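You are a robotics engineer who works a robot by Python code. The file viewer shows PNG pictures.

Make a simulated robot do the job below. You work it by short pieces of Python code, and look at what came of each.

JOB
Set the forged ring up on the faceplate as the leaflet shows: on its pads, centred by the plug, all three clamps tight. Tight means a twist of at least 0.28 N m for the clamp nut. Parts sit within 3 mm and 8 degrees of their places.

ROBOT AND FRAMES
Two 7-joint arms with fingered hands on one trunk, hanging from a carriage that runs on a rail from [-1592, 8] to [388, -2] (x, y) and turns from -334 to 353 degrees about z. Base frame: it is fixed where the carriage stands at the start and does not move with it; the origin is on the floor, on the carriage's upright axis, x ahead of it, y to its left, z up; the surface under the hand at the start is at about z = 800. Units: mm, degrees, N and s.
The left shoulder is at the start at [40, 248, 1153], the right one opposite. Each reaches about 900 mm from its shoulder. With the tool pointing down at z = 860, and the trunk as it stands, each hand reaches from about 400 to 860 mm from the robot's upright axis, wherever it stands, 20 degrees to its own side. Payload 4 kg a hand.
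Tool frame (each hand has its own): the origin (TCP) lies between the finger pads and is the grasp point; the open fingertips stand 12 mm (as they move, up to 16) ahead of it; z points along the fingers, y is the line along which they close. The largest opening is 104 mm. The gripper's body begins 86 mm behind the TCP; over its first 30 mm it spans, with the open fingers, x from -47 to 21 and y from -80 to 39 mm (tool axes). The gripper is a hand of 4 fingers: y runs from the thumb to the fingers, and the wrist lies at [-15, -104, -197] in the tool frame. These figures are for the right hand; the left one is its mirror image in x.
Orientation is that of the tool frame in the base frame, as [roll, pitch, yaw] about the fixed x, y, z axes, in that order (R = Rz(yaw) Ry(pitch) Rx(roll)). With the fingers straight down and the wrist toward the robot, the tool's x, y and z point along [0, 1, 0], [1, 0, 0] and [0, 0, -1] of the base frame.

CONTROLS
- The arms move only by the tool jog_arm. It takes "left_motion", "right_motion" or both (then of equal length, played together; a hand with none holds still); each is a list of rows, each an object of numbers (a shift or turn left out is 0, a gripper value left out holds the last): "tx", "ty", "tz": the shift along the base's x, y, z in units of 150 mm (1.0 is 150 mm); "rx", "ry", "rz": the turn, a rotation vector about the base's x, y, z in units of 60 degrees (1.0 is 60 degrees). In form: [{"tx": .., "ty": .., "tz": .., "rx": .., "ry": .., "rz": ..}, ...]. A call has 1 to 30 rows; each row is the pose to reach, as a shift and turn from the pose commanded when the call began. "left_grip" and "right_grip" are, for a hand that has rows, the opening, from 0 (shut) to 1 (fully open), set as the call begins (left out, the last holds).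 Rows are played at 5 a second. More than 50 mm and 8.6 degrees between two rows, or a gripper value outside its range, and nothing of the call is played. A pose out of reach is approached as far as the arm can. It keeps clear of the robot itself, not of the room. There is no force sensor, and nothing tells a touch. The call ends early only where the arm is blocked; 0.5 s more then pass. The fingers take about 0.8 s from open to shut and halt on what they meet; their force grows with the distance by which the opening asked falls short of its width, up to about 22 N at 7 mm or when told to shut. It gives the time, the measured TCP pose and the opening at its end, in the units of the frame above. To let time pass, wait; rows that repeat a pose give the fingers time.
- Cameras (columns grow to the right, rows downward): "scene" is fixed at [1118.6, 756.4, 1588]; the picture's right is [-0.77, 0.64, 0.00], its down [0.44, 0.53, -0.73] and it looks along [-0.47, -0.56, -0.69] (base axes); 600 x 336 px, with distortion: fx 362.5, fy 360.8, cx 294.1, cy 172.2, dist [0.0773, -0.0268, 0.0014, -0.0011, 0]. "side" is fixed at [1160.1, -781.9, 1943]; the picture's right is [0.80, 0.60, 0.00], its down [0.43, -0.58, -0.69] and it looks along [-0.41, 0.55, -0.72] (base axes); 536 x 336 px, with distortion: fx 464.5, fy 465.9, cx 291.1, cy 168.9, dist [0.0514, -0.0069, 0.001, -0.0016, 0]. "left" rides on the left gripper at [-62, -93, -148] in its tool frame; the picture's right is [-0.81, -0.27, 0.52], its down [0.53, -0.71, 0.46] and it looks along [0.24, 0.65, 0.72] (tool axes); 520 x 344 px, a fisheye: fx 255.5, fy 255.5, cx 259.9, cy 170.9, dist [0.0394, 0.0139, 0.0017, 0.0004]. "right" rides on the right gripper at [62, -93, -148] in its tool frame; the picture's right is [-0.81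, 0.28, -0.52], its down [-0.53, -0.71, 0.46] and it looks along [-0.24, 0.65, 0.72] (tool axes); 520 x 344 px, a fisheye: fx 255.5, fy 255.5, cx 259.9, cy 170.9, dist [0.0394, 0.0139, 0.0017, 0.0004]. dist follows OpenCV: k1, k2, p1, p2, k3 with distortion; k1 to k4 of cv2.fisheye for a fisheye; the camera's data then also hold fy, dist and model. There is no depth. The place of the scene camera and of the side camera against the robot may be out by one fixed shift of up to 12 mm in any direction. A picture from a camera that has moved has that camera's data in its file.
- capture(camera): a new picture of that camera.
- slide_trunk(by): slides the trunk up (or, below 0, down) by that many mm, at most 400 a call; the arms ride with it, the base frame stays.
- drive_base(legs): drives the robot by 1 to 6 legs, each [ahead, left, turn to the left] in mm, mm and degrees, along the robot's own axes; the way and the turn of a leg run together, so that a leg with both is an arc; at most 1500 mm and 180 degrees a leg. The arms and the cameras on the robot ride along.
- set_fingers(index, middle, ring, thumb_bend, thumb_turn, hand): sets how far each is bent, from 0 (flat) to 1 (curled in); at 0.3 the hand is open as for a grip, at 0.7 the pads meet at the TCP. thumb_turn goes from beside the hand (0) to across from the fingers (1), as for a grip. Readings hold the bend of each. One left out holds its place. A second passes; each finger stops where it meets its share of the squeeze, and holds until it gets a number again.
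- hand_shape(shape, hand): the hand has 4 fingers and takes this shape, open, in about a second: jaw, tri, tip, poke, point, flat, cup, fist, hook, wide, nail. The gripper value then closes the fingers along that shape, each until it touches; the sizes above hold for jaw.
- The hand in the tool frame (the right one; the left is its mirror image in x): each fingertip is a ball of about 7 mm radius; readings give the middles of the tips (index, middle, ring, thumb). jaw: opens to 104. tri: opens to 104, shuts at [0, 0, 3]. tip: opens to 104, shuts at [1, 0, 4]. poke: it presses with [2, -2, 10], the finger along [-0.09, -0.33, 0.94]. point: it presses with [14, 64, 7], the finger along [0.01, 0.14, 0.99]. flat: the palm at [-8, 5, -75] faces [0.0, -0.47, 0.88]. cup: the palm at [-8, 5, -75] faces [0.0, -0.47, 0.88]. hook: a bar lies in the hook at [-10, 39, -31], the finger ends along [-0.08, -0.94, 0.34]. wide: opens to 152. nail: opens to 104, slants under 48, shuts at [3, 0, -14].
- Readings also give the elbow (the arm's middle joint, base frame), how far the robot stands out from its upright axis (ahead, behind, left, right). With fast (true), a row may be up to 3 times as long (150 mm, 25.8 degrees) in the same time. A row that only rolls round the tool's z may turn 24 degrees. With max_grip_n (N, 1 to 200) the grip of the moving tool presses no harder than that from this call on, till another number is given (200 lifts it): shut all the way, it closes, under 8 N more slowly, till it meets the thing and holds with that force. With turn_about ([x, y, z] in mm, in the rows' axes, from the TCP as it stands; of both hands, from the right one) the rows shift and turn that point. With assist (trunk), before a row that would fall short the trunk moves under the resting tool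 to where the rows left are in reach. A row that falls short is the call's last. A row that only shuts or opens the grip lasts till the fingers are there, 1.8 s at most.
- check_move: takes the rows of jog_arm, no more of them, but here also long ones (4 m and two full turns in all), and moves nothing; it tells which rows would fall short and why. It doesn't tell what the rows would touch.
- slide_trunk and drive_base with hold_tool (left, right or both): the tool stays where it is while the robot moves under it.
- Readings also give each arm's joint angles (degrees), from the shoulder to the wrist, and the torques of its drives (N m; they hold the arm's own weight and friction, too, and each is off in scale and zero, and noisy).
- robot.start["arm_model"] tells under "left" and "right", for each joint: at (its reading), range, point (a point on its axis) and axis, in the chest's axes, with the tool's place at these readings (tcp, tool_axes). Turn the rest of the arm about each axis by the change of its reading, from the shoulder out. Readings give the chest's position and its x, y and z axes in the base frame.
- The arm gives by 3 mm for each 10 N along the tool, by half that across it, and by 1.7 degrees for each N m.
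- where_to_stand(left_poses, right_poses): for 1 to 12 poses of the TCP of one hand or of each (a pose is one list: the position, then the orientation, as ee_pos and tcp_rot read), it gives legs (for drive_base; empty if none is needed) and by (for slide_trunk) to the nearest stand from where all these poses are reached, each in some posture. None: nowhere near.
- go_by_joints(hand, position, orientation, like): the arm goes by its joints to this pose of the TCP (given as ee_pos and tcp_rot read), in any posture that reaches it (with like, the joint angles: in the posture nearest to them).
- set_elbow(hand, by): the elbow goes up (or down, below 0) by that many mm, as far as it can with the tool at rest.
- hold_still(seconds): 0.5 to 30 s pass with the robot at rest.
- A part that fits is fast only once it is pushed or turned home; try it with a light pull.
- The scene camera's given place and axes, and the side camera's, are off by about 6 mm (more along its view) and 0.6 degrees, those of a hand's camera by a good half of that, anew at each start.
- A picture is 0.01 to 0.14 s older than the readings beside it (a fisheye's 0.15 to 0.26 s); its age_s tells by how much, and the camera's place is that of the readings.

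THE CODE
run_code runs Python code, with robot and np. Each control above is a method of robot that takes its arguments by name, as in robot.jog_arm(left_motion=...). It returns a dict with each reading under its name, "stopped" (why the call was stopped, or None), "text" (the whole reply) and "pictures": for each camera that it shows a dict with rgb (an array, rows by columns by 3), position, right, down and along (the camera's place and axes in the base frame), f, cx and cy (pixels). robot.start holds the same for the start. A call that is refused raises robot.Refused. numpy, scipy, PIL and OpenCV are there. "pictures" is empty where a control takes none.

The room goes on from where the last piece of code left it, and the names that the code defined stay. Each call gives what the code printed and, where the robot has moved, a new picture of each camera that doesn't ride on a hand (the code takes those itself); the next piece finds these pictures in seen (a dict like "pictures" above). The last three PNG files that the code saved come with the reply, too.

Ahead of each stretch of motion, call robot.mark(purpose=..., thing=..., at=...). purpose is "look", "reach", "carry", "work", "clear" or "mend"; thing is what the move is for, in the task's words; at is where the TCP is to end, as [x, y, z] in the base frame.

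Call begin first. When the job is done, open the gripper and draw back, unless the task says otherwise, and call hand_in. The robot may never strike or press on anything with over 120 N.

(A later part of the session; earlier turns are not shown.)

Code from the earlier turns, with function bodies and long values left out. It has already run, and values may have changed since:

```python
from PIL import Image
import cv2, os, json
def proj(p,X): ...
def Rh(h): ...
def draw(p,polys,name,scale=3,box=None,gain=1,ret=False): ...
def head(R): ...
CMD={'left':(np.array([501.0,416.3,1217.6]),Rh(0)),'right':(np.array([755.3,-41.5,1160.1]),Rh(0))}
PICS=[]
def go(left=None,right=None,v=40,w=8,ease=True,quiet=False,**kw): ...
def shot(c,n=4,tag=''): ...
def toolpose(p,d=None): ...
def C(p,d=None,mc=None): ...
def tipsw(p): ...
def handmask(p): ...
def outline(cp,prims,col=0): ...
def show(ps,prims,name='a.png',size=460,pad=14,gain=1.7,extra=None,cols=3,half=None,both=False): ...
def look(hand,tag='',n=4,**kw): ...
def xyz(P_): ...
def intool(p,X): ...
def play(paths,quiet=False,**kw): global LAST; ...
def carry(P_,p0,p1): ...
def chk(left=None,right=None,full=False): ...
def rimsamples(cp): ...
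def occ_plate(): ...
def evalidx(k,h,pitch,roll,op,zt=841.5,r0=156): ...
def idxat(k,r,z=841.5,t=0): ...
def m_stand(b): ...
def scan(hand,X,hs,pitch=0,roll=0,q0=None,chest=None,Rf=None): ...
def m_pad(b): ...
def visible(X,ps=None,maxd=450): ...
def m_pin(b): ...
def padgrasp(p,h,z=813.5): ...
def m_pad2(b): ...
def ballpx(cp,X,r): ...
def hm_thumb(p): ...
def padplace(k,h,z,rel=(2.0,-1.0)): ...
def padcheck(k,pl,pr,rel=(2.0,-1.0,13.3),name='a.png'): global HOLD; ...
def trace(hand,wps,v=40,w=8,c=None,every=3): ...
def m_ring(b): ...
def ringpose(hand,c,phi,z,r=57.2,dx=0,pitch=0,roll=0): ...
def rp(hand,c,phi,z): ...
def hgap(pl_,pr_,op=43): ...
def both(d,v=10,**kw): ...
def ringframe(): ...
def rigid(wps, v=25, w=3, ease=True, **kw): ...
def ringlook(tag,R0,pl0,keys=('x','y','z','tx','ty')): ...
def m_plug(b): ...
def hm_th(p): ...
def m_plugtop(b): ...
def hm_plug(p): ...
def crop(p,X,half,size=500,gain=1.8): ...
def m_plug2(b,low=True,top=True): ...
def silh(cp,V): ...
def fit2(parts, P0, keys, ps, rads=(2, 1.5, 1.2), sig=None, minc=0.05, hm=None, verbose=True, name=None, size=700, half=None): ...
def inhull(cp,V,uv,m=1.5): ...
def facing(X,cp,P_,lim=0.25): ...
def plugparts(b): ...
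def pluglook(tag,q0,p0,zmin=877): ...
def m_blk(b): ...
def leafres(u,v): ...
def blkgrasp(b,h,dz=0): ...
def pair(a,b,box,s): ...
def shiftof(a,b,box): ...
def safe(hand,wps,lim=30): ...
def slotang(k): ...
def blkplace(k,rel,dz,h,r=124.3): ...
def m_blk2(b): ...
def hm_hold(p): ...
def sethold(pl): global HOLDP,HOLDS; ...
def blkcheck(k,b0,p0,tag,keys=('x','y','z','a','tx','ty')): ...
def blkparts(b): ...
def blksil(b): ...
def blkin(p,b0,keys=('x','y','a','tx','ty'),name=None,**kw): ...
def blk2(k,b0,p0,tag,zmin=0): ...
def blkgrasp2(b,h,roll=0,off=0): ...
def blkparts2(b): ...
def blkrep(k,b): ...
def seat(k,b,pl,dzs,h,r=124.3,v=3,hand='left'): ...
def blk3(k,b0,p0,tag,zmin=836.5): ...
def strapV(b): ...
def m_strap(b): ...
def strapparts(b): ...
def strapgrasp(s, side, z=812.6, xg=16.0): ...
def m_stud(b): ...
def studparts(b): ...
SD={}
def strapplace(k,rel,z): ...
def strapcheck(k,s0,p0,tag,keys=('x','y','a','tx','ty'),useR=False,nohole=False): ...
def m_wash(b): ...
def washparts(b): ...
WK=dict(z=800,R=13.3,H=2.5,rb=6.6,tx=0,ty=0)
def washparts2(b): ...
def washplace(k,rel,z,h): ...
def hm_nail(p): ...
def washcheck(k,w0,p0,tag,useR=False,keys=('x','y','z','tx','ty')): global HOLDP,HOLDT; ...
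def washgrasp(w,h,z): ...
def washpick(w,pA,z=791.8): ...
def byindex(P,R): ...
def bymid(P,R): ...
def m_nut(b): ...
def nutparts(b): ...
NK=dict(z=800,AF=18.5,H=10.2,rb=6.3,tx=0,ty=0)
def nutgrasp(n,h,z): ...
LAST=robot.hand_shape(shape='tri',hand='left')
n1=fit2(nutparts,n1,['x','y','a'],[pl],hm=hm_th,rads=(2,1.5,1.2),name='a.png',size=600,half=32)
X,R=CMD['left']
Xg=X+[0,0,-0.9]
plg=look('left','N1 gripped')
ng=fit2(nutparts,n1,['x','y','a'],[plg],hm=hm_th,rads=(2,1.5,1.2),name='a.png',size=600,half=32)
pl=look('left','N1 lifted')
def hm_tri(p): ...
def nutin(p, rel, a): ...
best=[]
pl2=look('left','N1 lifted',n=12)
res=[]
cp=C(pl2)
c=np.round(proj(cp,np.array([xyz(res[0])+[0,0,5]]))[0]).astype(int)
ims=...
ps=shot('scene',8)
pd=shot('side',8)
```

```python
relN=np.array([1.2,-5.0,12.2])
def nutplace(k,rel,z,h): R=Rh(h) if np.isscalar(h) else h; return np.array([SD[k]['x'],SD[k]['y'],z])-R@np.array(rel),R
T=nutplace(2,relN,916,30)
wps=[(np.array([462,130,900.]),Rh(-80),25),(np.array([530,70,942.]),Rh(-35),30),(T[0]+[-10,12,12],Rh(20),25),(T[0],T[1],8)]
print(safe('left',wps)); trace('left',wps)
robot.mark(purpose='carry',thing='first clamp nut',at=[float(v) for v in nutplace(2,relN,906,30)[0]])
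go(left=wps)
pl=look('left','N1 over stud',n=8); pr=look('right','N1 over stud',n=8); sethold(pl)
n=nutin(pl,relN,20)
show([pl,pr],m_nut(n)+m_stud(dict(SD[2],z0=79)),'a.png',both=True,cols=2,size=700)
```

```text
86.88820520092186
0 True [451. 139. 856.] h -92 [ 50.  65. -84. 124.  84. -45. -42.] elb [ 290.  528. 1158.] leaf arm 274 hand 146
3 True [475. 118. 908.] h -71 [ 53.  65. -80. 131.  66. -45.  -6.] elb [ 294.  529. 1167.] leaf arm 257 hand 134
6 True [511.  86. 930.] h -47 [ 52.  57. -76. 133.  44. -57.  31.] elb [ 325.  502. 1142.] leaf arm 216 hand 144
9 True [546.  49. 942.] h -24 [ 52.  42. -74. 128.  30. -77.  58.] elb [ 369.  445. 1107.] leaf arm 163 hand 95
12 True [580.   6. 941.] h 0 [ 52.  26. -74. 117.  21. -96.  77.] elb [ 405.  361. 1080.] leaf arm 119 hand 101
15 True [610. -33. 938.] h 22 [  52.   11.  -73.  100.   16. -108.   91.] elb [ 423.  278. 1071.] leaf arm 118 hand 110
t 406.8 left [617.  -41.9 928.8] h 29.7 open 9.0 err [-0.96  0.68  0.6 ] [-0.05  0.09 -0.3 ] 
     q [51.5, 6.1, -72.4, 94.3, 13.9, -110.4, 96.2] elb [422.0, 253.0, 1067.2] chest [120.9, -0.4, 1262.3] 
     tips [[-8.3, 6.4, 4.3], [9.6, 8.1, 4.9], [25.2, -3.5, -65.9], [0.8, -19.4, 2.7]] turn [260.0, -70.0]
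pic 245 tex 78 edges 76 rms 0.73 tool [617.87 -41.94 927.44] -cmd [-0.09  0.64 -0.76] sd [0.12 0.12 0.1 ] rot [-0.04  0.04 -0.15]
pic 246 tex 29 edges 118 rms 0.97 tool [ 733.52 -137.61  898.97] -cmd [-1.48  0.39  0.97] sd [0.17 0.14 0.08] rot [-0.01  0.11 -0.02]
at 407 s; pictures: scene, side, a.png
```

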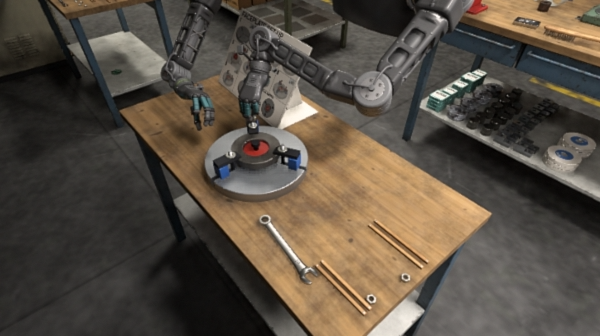

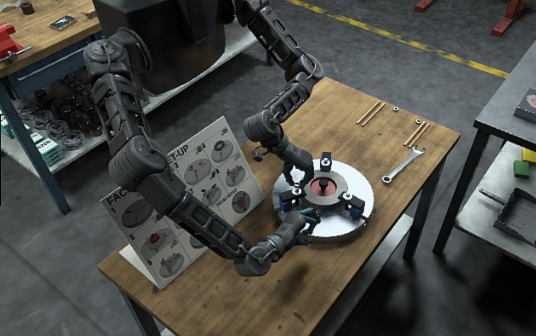

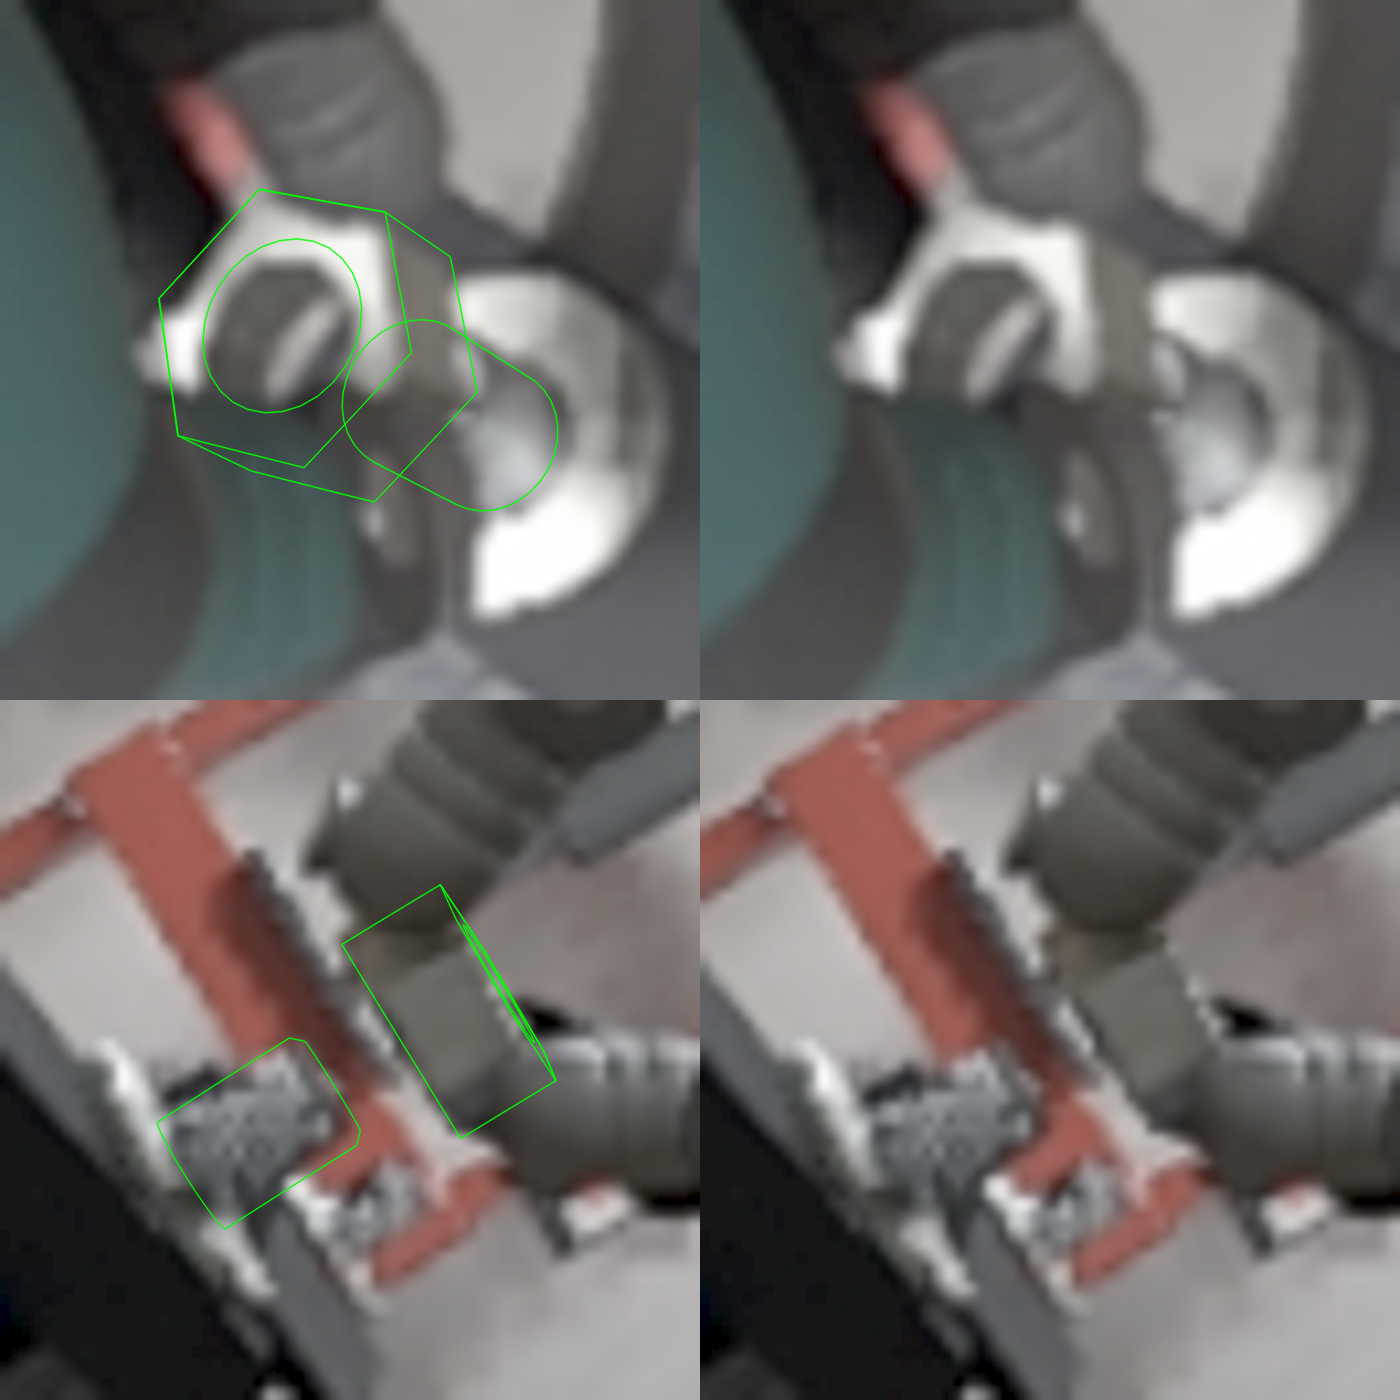

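```python
def nutparts2(b):
    (V,_),(T_,_),(Hl,_)=m_nut(b); up=lambda X,uv,cp,P_:np.full(len(X),cp['position'][2]>P_['z']+60)
    return [(V,'hull',None,None),(T_,'loop',up,None),(Hl,'loop',up,None)]
def hm_nut(p):
    cp=C(p)
    if p['cam']=='left':
        m=hm_th(p); X,R=toolpose(p)
        for i in (0,1):
            for s in (0,0.5,1): cv2.fillPoly(m,[ballpx(cp,X+R@(p['tips'][i]+np.array([0,8,-12])*s),7.6)],1)
        return m
    m=handmask(p); X,R=HOLDP
    for s in HOLDS: cv2.fillPoly(m,[ballpx(cp,X+R@s[:3],s[3]+0.7)],1)
    return m
n=fit2(nutparts2,nutin(pl,[1.5,-6.5,11.9],20),['x','y','z','a','tx','ty','AF','H','rb'],[pl,pr],hm=hm_nut,rads=(2,1.5,1.2),sig=dict(z=1,tx=4,ty=4,AF=0.5,H=0.5,rb=0.5),name='a.png',size=700); print(intool(pl,xyz(n)),n['a']-30)
show([pl,pr],m_nut(n)+m_stud(dict(SD[2],z0=79))+m_wash(dict(WK,x=SD[2]['x'],y=SD[2]['y'],z=889.6)),'b.png',cols=2,size=700)
```

```text
x=612.05(0.29) y=-42.95(0.28) z=914.93(0.23) a=47.96(2.28) tx=-3.09(1.50) ty=-0.50(1.30) AF=18.54(0.37) H=9.46(0.46) rb=6.44(0.16) n 65 rms 0.73
[ 2.02 -5.54 12.51] 17.95590975199604
at 407 s; pictures: a.png, b.png
```

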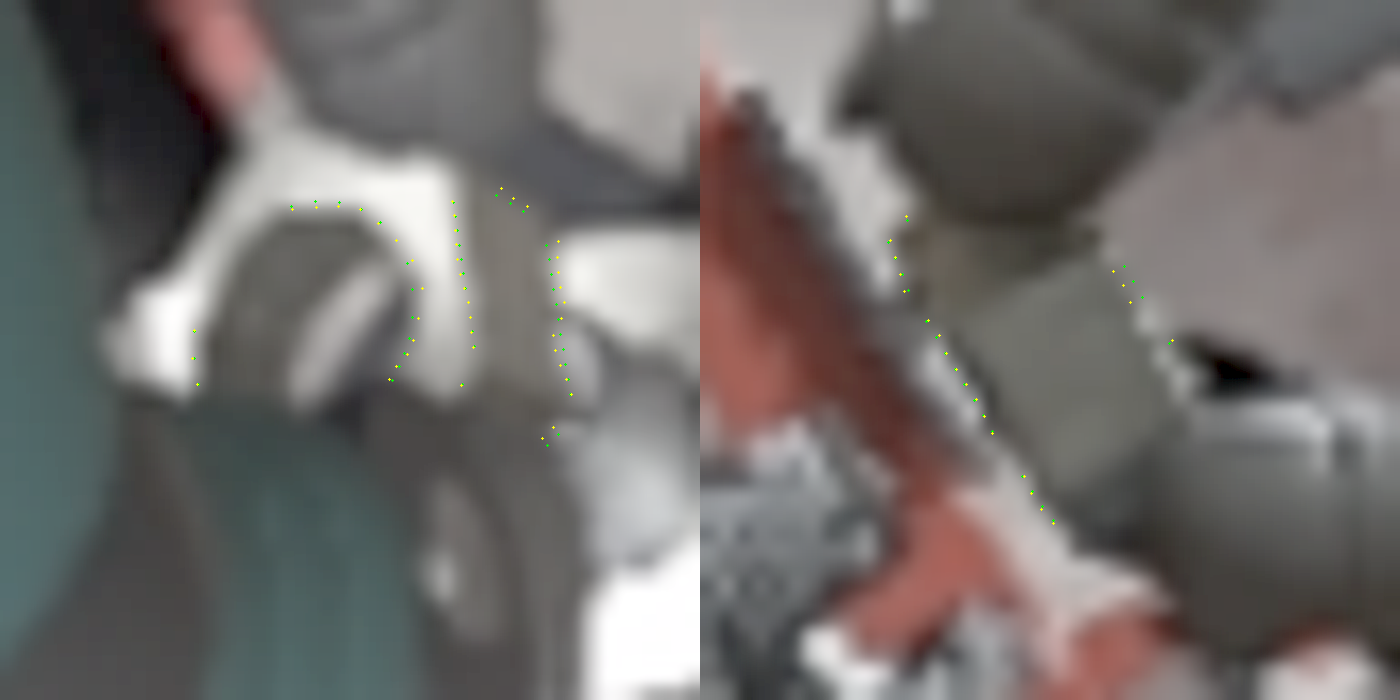

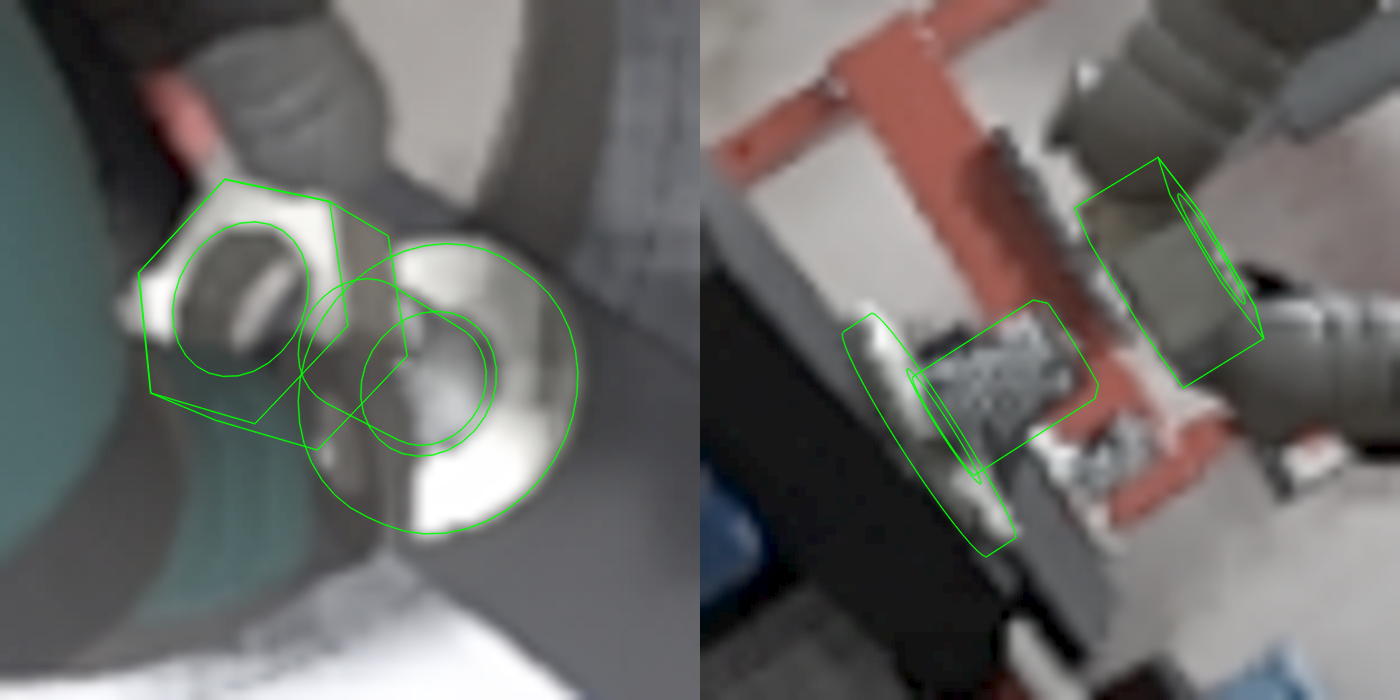

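```python
def side(p,X,hw=22,z0=884,z1=932,s=14,gray=True,gain=1.5,prims=None):
    # upright rectified side view on the vertical plane through X facing the camera
    cp=C(p); d=np.array(X[:2])-cp['position'][:2]; d/=np.linalg.norm(d); u=np.array([d[1],-d[0]])
    us=(np.arange(int(2*hw*s))+.5)/s-hw; zs=z1-(np.arange(int((z1-z0)*s))+.5)/s
    U,Z=np.meshgrid(us,zs); P_=np.c_[X[0]+U.ravel()*u[0],X[1]+U.ravel()*u[1],Z.ravel()]
    uv=proj(cp,P_).astype(np.float32).reshape(len(zs),len(us),2)
    im=cv2.remap(p['rgb'],uv[...,0].copy(),uv[...,1].copy(),cv2.INTER_CUBIC)
    im=np.clip(255*(im/255.)**(1/gain),0,255).astype(np.uint8)
    if gray: im=np.repeat(cv2.cvtColor(im,cv2.COLOR_RGB2GRAY)[...,None],3,2).copy()
    for z in range(int(np.ceil(z0/5)*5),int(z1),5):
        r=int((z1-z)*s); im[r,::10]=(0,255,0); cv2.putText(im,str(z),(2,r-2),0,0.4,(255,255,0),1)
    for a in range(-20,21,5):
        if abs(a)<hw: c=int((a+hw)*s); im[::10,c]=(0,255,0) if a else (255,0,0)
    return im
Image.fromarray(np.hstack([side(pr,[613,-44]),side(pr,[613,-44],gray=False)])).save('a.png')
print([(p['id'],p['tag']) for p in PICS if p['cam']=='right'][-12:])
```

```text
[(193, 'S1 on stud'), (195, 'S1 down'), (202, 'W1 over stud'), (204, 'W1 on stud'), (210, 'W2 over stud'), (212, 'W2 on stud'), (222, ''), (231, 'W3 over stud'), (233, 'W3 on stud'), (235, 'W3 down'), (237, 'W3 released'), (246, 'N1 over stud')]
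at 407 s; pictures: a.png
```

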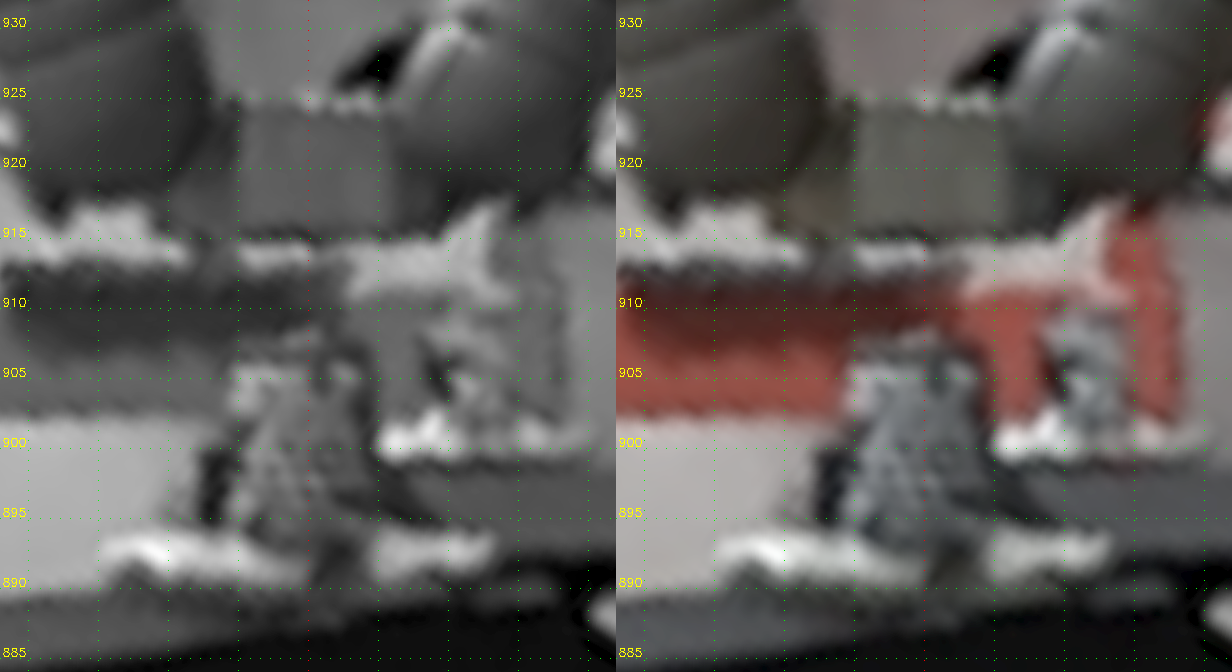

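```python
def nutcheck(k,n0,p0,tag,keys=('x','y','z','a','tx','ty'),useR=True,nm='a.png'):
    pl=look('left',tag,n=6); pr=look('right',tag,n=6); sethold(pl)
    n=fit2(nutparts2,carry(n0,p0,pl),list(keys),[pl,pr] if useR else [pl],hm=hm_nut,rads=(2,1.5,1.2),sig=dict(z=1,tx=3,ty=3))
    print('nut-stud',(xyz(n)-xyz(SD[k]))[:2],'z %.1f'%n['z'],'in tool',intool(pl,xyz(n)),'a-h %.1f'%(n['a']-head(toolpose(pl)[1])),'torque',LAST['left_joint torques'][4:])
    cp=C(pl); c=np.round(proj(cp,np.array([xyz(n)+[0,0,0]]))[0]).astype(int)
    a=draw(cp,outline(cp,m_nut(n)+m_wash(dict(WK,x=SD[k]['x'],y=SD[k]['y'],z=889.6))),None,7,(c[0]-48,c[1]-48,c[0]+48,c[1]+48),1.7,True)
    b=side(pr,[SD[k]['x'],SD[k]['y']],gray=False)
    Image.fromarray(np.hstack([a,b])).save(nm); return n,pl,pr
NK.update(H=9.8)
n=dict(n,H=9.8,AF=18.5,rb=6.3)
X,R=CMD['left']; X1=X+[0.6,-1.0,0]
go(left=[(X1+[0,0,-3],R,3),(X1+[0,0,-8.6],R,2)])
n,pl,pr=nutcheck(2,n,pl,'N1 on stud')
```

```text
t 408.5 left [617.5 -44.1 918.7] h 29.7 open 8.6 err [-1.06 -0.52 -0.9 ] [-0.09 -0.05 -0.3 ] 
     q [50.9, 5.9, -72.8, 93.2, 13.4, -109.2, 96.3] elb [419.0, 251.4, 1064.1] chest [120.9, -0.5, 1262.3] 
     tips [[-8.3, 6.4, 4.3], [8.5, 6.2, 4.7], [25.2, -3.5, -65.9], [0.8, -19.4, 2.7]] turn [260.0, -10.0]
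pic 247 tex 70 edges 73 rms 0.71 tool [619.   -42.94 919.08] -cmd [ 0.44  0.64 -0.52] sd [0.12 0.11 0.1 ] rot [-0.07  0.02 -0.24]
pic 248 tex 28 edges 107 rms 0.95 tool [ 733.66 -137.4   898.92] -cmd [-1.34  0.6   0.92] sd [0.17 0.14 0.08] rot [ 0.    0.12 -0.04]
x=613.46(0.29) y=-44.89(0.24) z=906.80(0.19) a=46.82(2.07) tx=-4.73(0.87) ty=-3.98(1.52) n 57 rms 0.72
nut-stud [ 0.43 -0.85] z 906.8 in tool [ 1.06 -5.77 12.28] a-h 17.1 torque [-0.88, 0.12, 0.29]
at 409 s; pictures: scene, side, a.png
```

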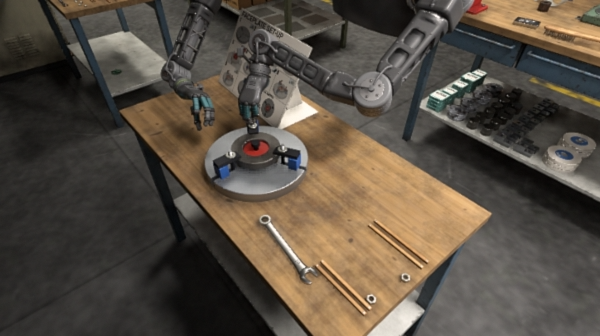

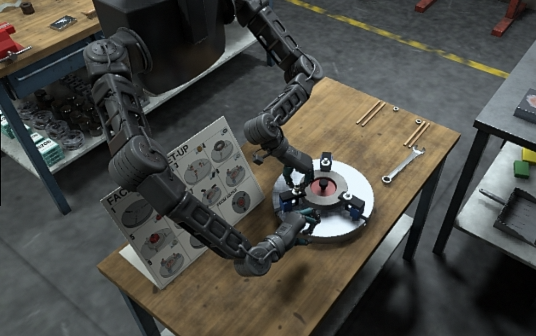

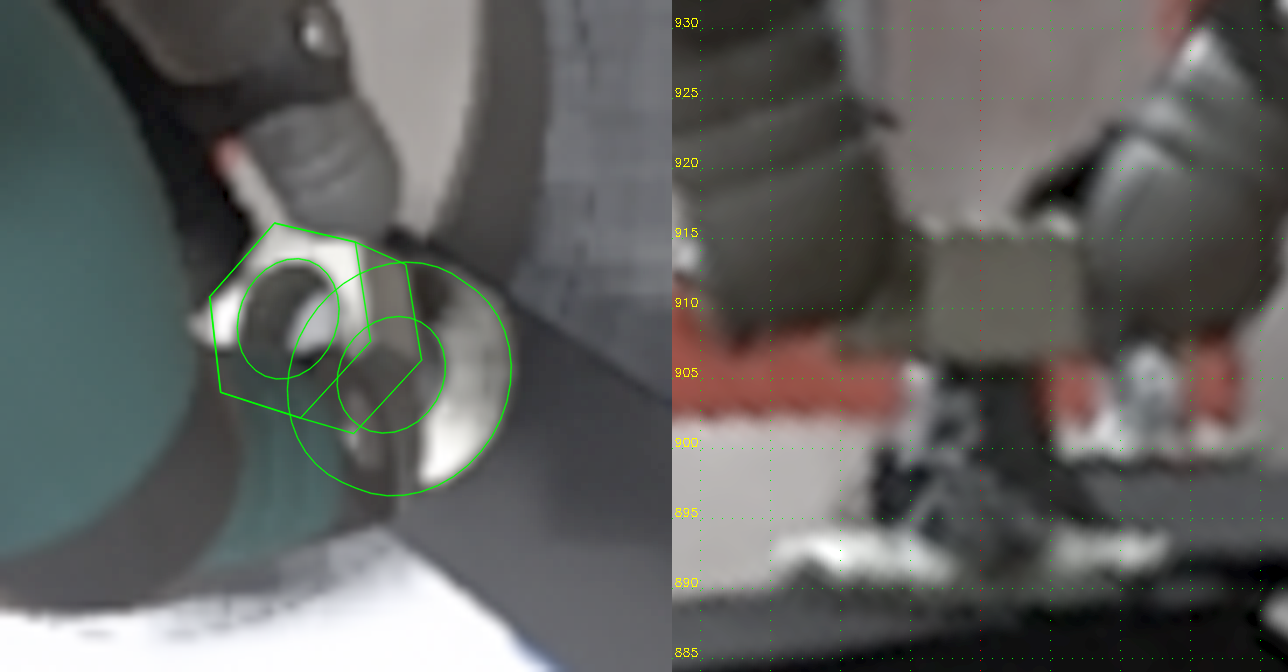

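```python
X,R=CMD['left']; X1=X+[-0.6,0.3,-2.0]
robot.mark(purpose='work',thing='first clamp nut: start it on the thread',at=[float(v) for v in X1])
go(left=[(X1,R,1)])
n,pl,pr=nutcheck(2,n,pl,'N1 pressed')
```

```text
t 409.8 left [618.4 -43.1 917.3] h 29.7 open 8.6 err [ 0.44  0.18 -0.3 ] [-0.09 -0.05 -0.3 ] 
     q [50.7, 6.1, -73.0, 93.3, 13.2, -109.2, 96.5] elb [416.6, 252.4, 1061.5] chest [120.9, -0.5, 1262.3] 
     tips [[-8.3, 6.4, 4.3], [8.5, 6.2, 4.7], [25.2, -3.5, -65.9], [0.8, -19.4, 2.7]] turn [260.0, -10.0]
pic 249 tex 64 edges 78 rms 0.70 tool [618.13 -42.8  916.34] -cmd [ 0.17  0.48 -1.26] sd [0.12 0.11 0.1 ] rot [-0.04 -0.   -0.24]
pic 250 tex 28 edges 109 rms 0.95 tool [ 733.82 -137.47  898.85] -cmd [-1.18  0.53  0.85] sd [0.17 0.14 0.08] rot [ 0.03  0.14 -0.04]
x=612.46(0.29) y=-44.83(0.26) z=904.53(0.20) a=46.85(2.19) tx=-4.23(0.91) ty=-3.41(1.55) n 54 rms 0.51
nut-stud [-0.57 -0.79] z 904.5 in tool [ 1.06 -5.93 11.82] a-h 17.1 torque [-0.85, 0.04, 0.21]
at 410 s; pictures: scene, side, a.png
```

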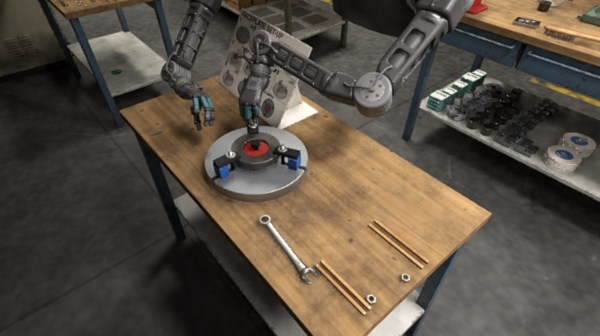

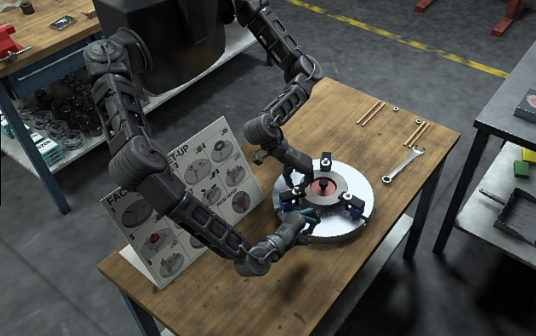

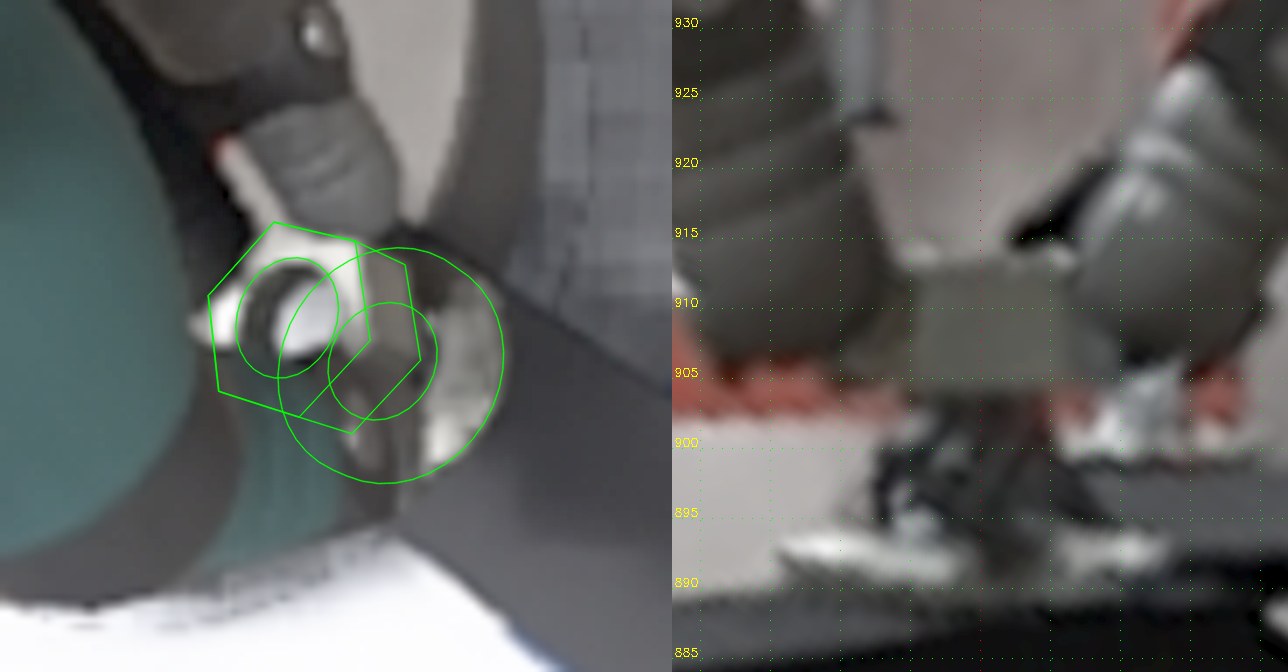

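```python
X,R=CMD['left']; X1=X+[0,0,-3.0]
go(left=[(X1,R,1.5)])
n,pl,pr=nutcheck(2,n,pl,'N1 pressed2')
```

```text
t 411.1 left [617.1 -43.6 913.5] h 29.7 open 9.5 err [-0.86 -0.32 -1.1 ] [-0.   0.  -0.3] 
     q [50.5, 6.0, -73.1, 93.0, 13.0, -108.8, 96.6] elb [417.7, 249.0, 1060.4] chest [120.9, -0.4, 1262.3] 
     tips [[-8.3, 6.4, 4.3], [9.2, 6.7, 4.1], [25.2, -3.5, -65.9], [0.8, -19.4, 2.7]] turn [260.0, -10.0]
pic 251 tex 66 edges 80 rms 0.76 tool [617.79 -43.66 913.66] -cmd [-0.17 -0.38 -0.94] sd [0.11 0.11 0.1 ] rot [-0.07 -0.   -0.26]
pic 252 tex 27 edges 118 rms 1.00 tool [ 733.78 -137.46  898.98] -cmd [-1.22  0.54  0.98] sd [0.18 0.14 0.08] rot [-0.02  0.13 -0.03]
x=611.95(0.26) y=-45.95(0.27) z=901.40(0.18) a=47.62(2.19) tx=-5.96(0.94) ty=-1.68(1.26) n 63 rms 0.71
nut-stud [-1.08 -1.91] z 901.4 in tool [ 0.92 -6.19 12.26] a-h 17.9 torque [-0.91, 0.13, 0.21]
at 411 s; pictures: scene, side, a.png
```

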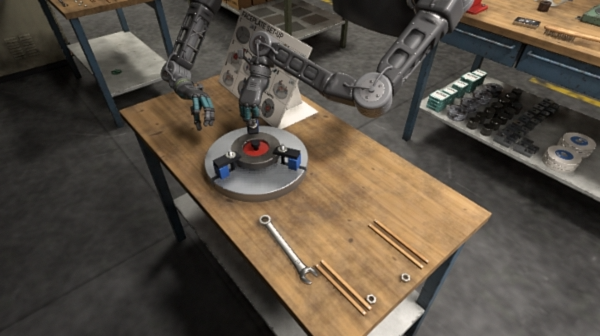

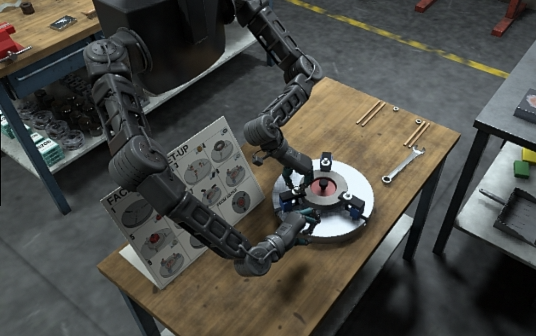

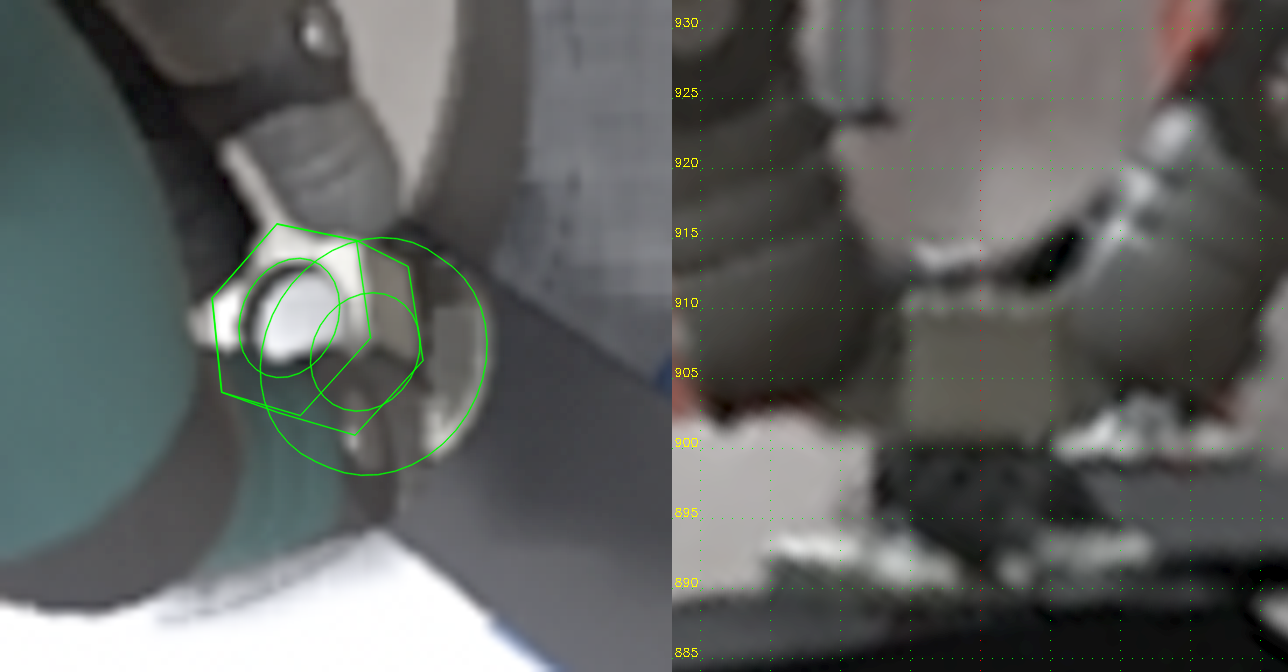

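```python
X,R=CMD['left']; X1=X+[0.7,1.0,-3.0]
go(left=[(X1,R,1.5)])
n,pl,pr=nutcheck(2,n,pl,'N1 pressed3')
```

```text
t 412.4 left [617.3 -42.6 912.3] h 29.7 open 9.3 err [-1.36 -0.32  0.7 ] [-0.09 -0.05 -0.3 ] 
     q [50.3, 6.2, -73.2, 93.1, 12.9, -108.7, 96.6] elb [418.2, 251.7, 1060.6] chest [121.0, -0.6, 1262.4] 
     tips [[-8.3, 6.4, 4.3], [9.2, 6.7, 4.1], [25.2, -3.5, -65.9], [-0.3, -21.7, 3.4]] turn [250.0, -10.0]
pic 253 tex 65 edges 81 rms 0.77 tool [618.08 -42.34 911.61] -cmd [-0.58 -0.07  0.01] sd [0.12 0.11 0.1 ] rot [-0.05 -0.01 -0.24]
pic 254 tex 28 edges 117 rms 0.97 tool [ 733.98 -137.69  898.97] -cmd [-1.02  0.31  0.97] sd [0.17 0.14 0.08] rot [-0.01  0.12 -0.02]
x=612.45(0.21) y=-44.27(0.18) z=899.27(0.12) a=46.53(1.83) tx=-4.42(0.66) ty=-1.54(1.06) n 70 rms 0.64
nut-stud [-0.58 -0.23] z 899.3 in tool [ 1.13 -5.84 12.35] a-h 16.8 torque [-0.8, -0.13, 0.24]
at 412 s; pictures: scene, side, a.png
```

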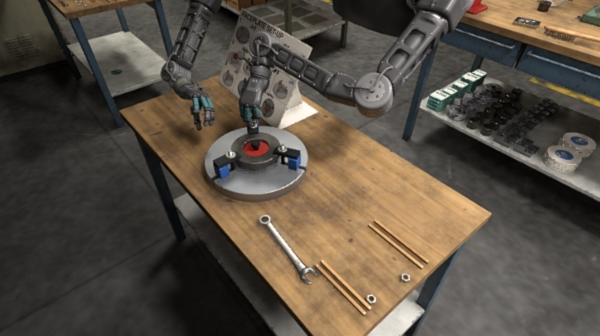

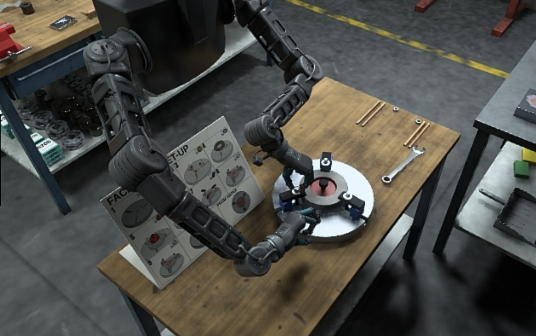

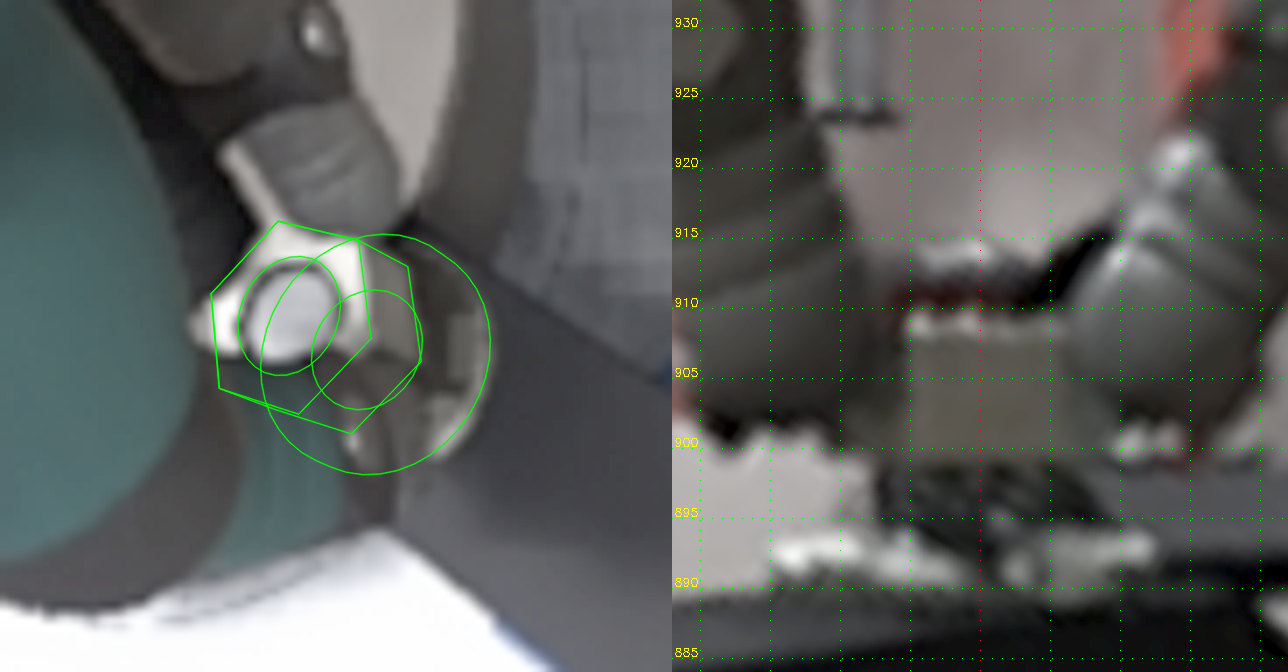

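```python
def turnpath(c,rel,h0,h1,z0,z1,w=8.4,ease=True):
    # TCP poses so that tool point rel stays on the vertical through c
    n=int(np.ceil(abs(h1-h0)/w-(1.25 if ease else 0))); wt=np.r_[[0.5],np.ones(max(n,0)),[0.55,0.2,0.0]] if ease else np.ones(n)
    t=np.cumsum(wt)/wt.sum(); out=[]
    for s in t:
        R=Rh(h0+(h1-h0)*s); out.append((np.array([c[0],c[1],z0+(z1-z0)*s])-R@np.array([rel[0],rel[1],0]),R))
    return out
X,R=CMD['left']; rel=[1.1,-5.85]
P=turnpath([613.0,-44.1],rel,30,-60,X[2],X[2]-0.5)
print(len(P),chk(left=turnpath([613.0,-44.1],rel,30,-150,X[2],X[2]-1)))
robot.mark(purpose='work',thing='first clamp nut: screw it down',at=[float(v) for v in P[-1][0]])
play({'left':P})
n,pl,pr=nutcheck(2,n,pl,'N1 turn90')
```

```text
14 every row is in reach
t 415.4 left [614.7 -49.5 911.8] h -60.1 open 10.1 err [-0.27  0.22  0.7 ] [-0.02 -0.36 -0.1 ] 
     q [60.2, 27.2, -79.2, 99.5, 56.2, -54.1, 11.7] elb [426.2, 367.7, 1118.3] chest [120.9, -0.5, 1262.8] 
     tips [[-8.9, 6.2, 4.4], [9.2, 6.7, 4.1], [25.2, -3.5, -65.9], [-1.8, -20.8, 2.7]] turn [170.0, -100.0]
pic 255 tex 104 edges 69 rms 0.73 tool [615.04 -49.19 911.15] -cmd [0.07 0.53 0.05] sd [0.08 0.09 0.14] rot [-0.13 -0.26  0.14]
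pic 256 tex 29 edges 118 rms 0.94 tool [ 733.88 -137.53  899.02] -cmd [-1.12  0.47  1.02] sd [0.16 0.14 0.08] rot [0.06 0.12 0.  ]
x=613.45(0.35) y=-43.74(0.50) z=899.05(0.33) a=-38.79(2.26) tx=-0.17(2.46) ty=-0.97(1.14) n 49 rms 0.75
nut-stud [0.42 0.3 ] z 899.1 in tool [ 1.33 -5.56 12.08] a-h 21.1 torque [-0.34, 0.53, 0.24]
at 415 s; pictures: scene, side, a.png
```

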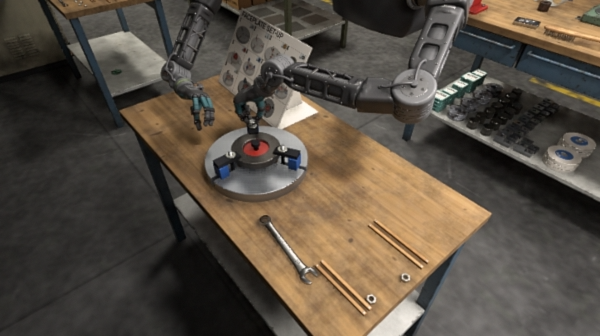

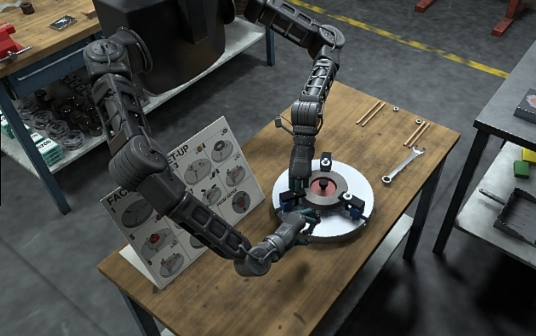

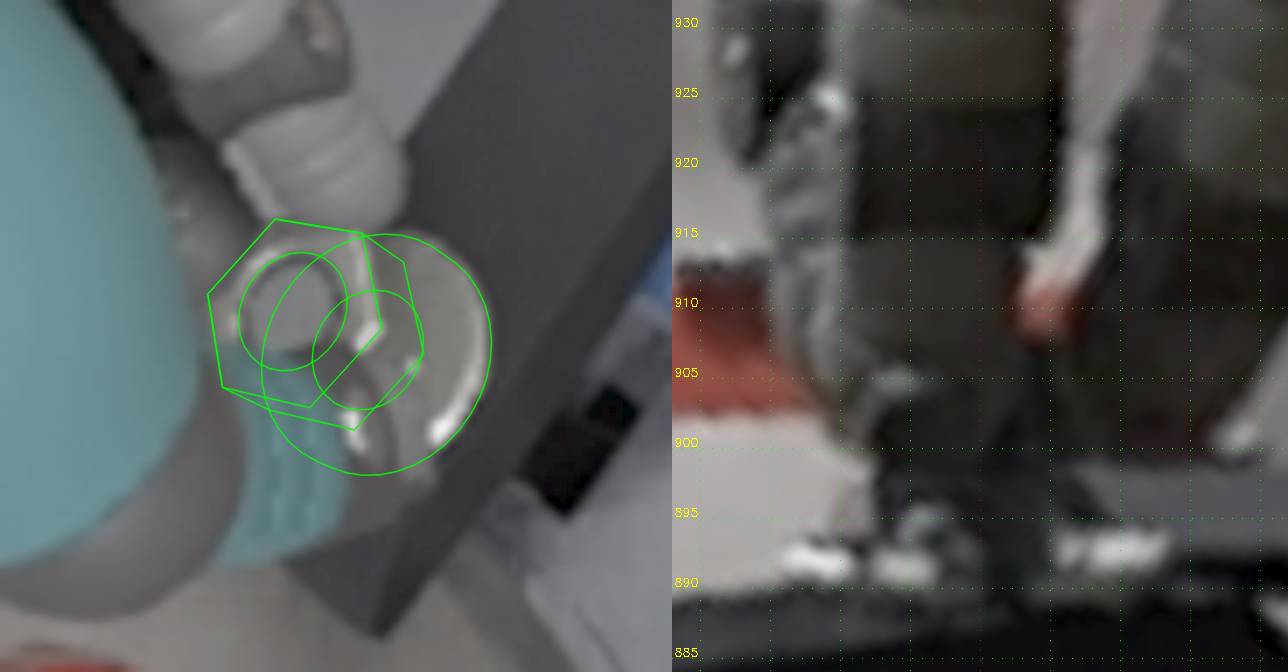

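```python
X,R=CMD['left']
P=turnpath([613.0,-44.1],[1.2,-5.7],-60,-180,X[2],X[2]-0.7)
print(len(P),chk(left=P)); trace('left',P[::4]+[P[-1]],every=4)
play({'left':P})
n,pl,pr=nutcheck(2,n,pl,'N1 turn210')
```

```text
18 every row is in reach
0 True [614. -50. 911.] h -68 [ 62.  27. -80.  97.  64. -53.   0.] elb [ 430.  368. 1123.] leaf arm 209 hand 134
4 True [611. -50. 911.] h -98 [ 64.  22. -79.  85.  91. -60. -44.] elb [ 443.  344. 1130.] leaf arm 249 hand 131
8 True [609. -48. 911.] h -128 [ 66.  14. -78.  70. 102. -78. -78.] elb [ 458.  295. 1137.] leaf arm 261 hand 119
12 True [607. -45. 911.] h -158 [  70.    3.  -81.   54.  104.  -95. -107.] elb [ 468.  234. 1153.] leaf arm 246 hand 107
t 419.2 left [607.6 -42.3 910.8] h -179.9 open 10.2 err [0.3 0.6 0.4] [0.1 0.  0.1] 
     q [73.6, -4.7, -88.1, 45.0, 104.8, -104.5, -127.9] elb [466.2, 190.2, 1173.0] chest [121.1, -0.5, 1260.3] 
     tips [[-7.9, 5.9, 3.5], [9.2, 6.7, 4.1], [25.2, -3.5, -65.9], [-0.5, -20.0, 3.5]] turn [50.0, -280.0]
pic 257 tex 261 edges 65 rms 0.64 tool [606.82 -42.47 910.69] -cmd [-0.48  0.43  0.29] sd [0.05 0.07 0.05] rot [0.11 0.09 0.49]
pic 258 tex 28 edges 115 rms 0.96 tool [ 733.67 -137.65  898.94] -cmd [-1.33  0.35  0.94] sd [0.17 0.15 0.07] rot [0.03 0.1  0.  ]
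x=611.78(0.26) y=-44.44(0.18) z=898.14(0.12) a=-160.46(2.91) tx=-1.35(0.71) ty=0.68(1.34) n 55 rms 0.67
nut-stud [-1.25 -0.4 ] z 898.1 in tool [ 2.04 -4.97 12.54] a-h 19.0 torque [-0.01, -0.36, 0.21]
at 419 s; pictures: scene, side, a.png
```

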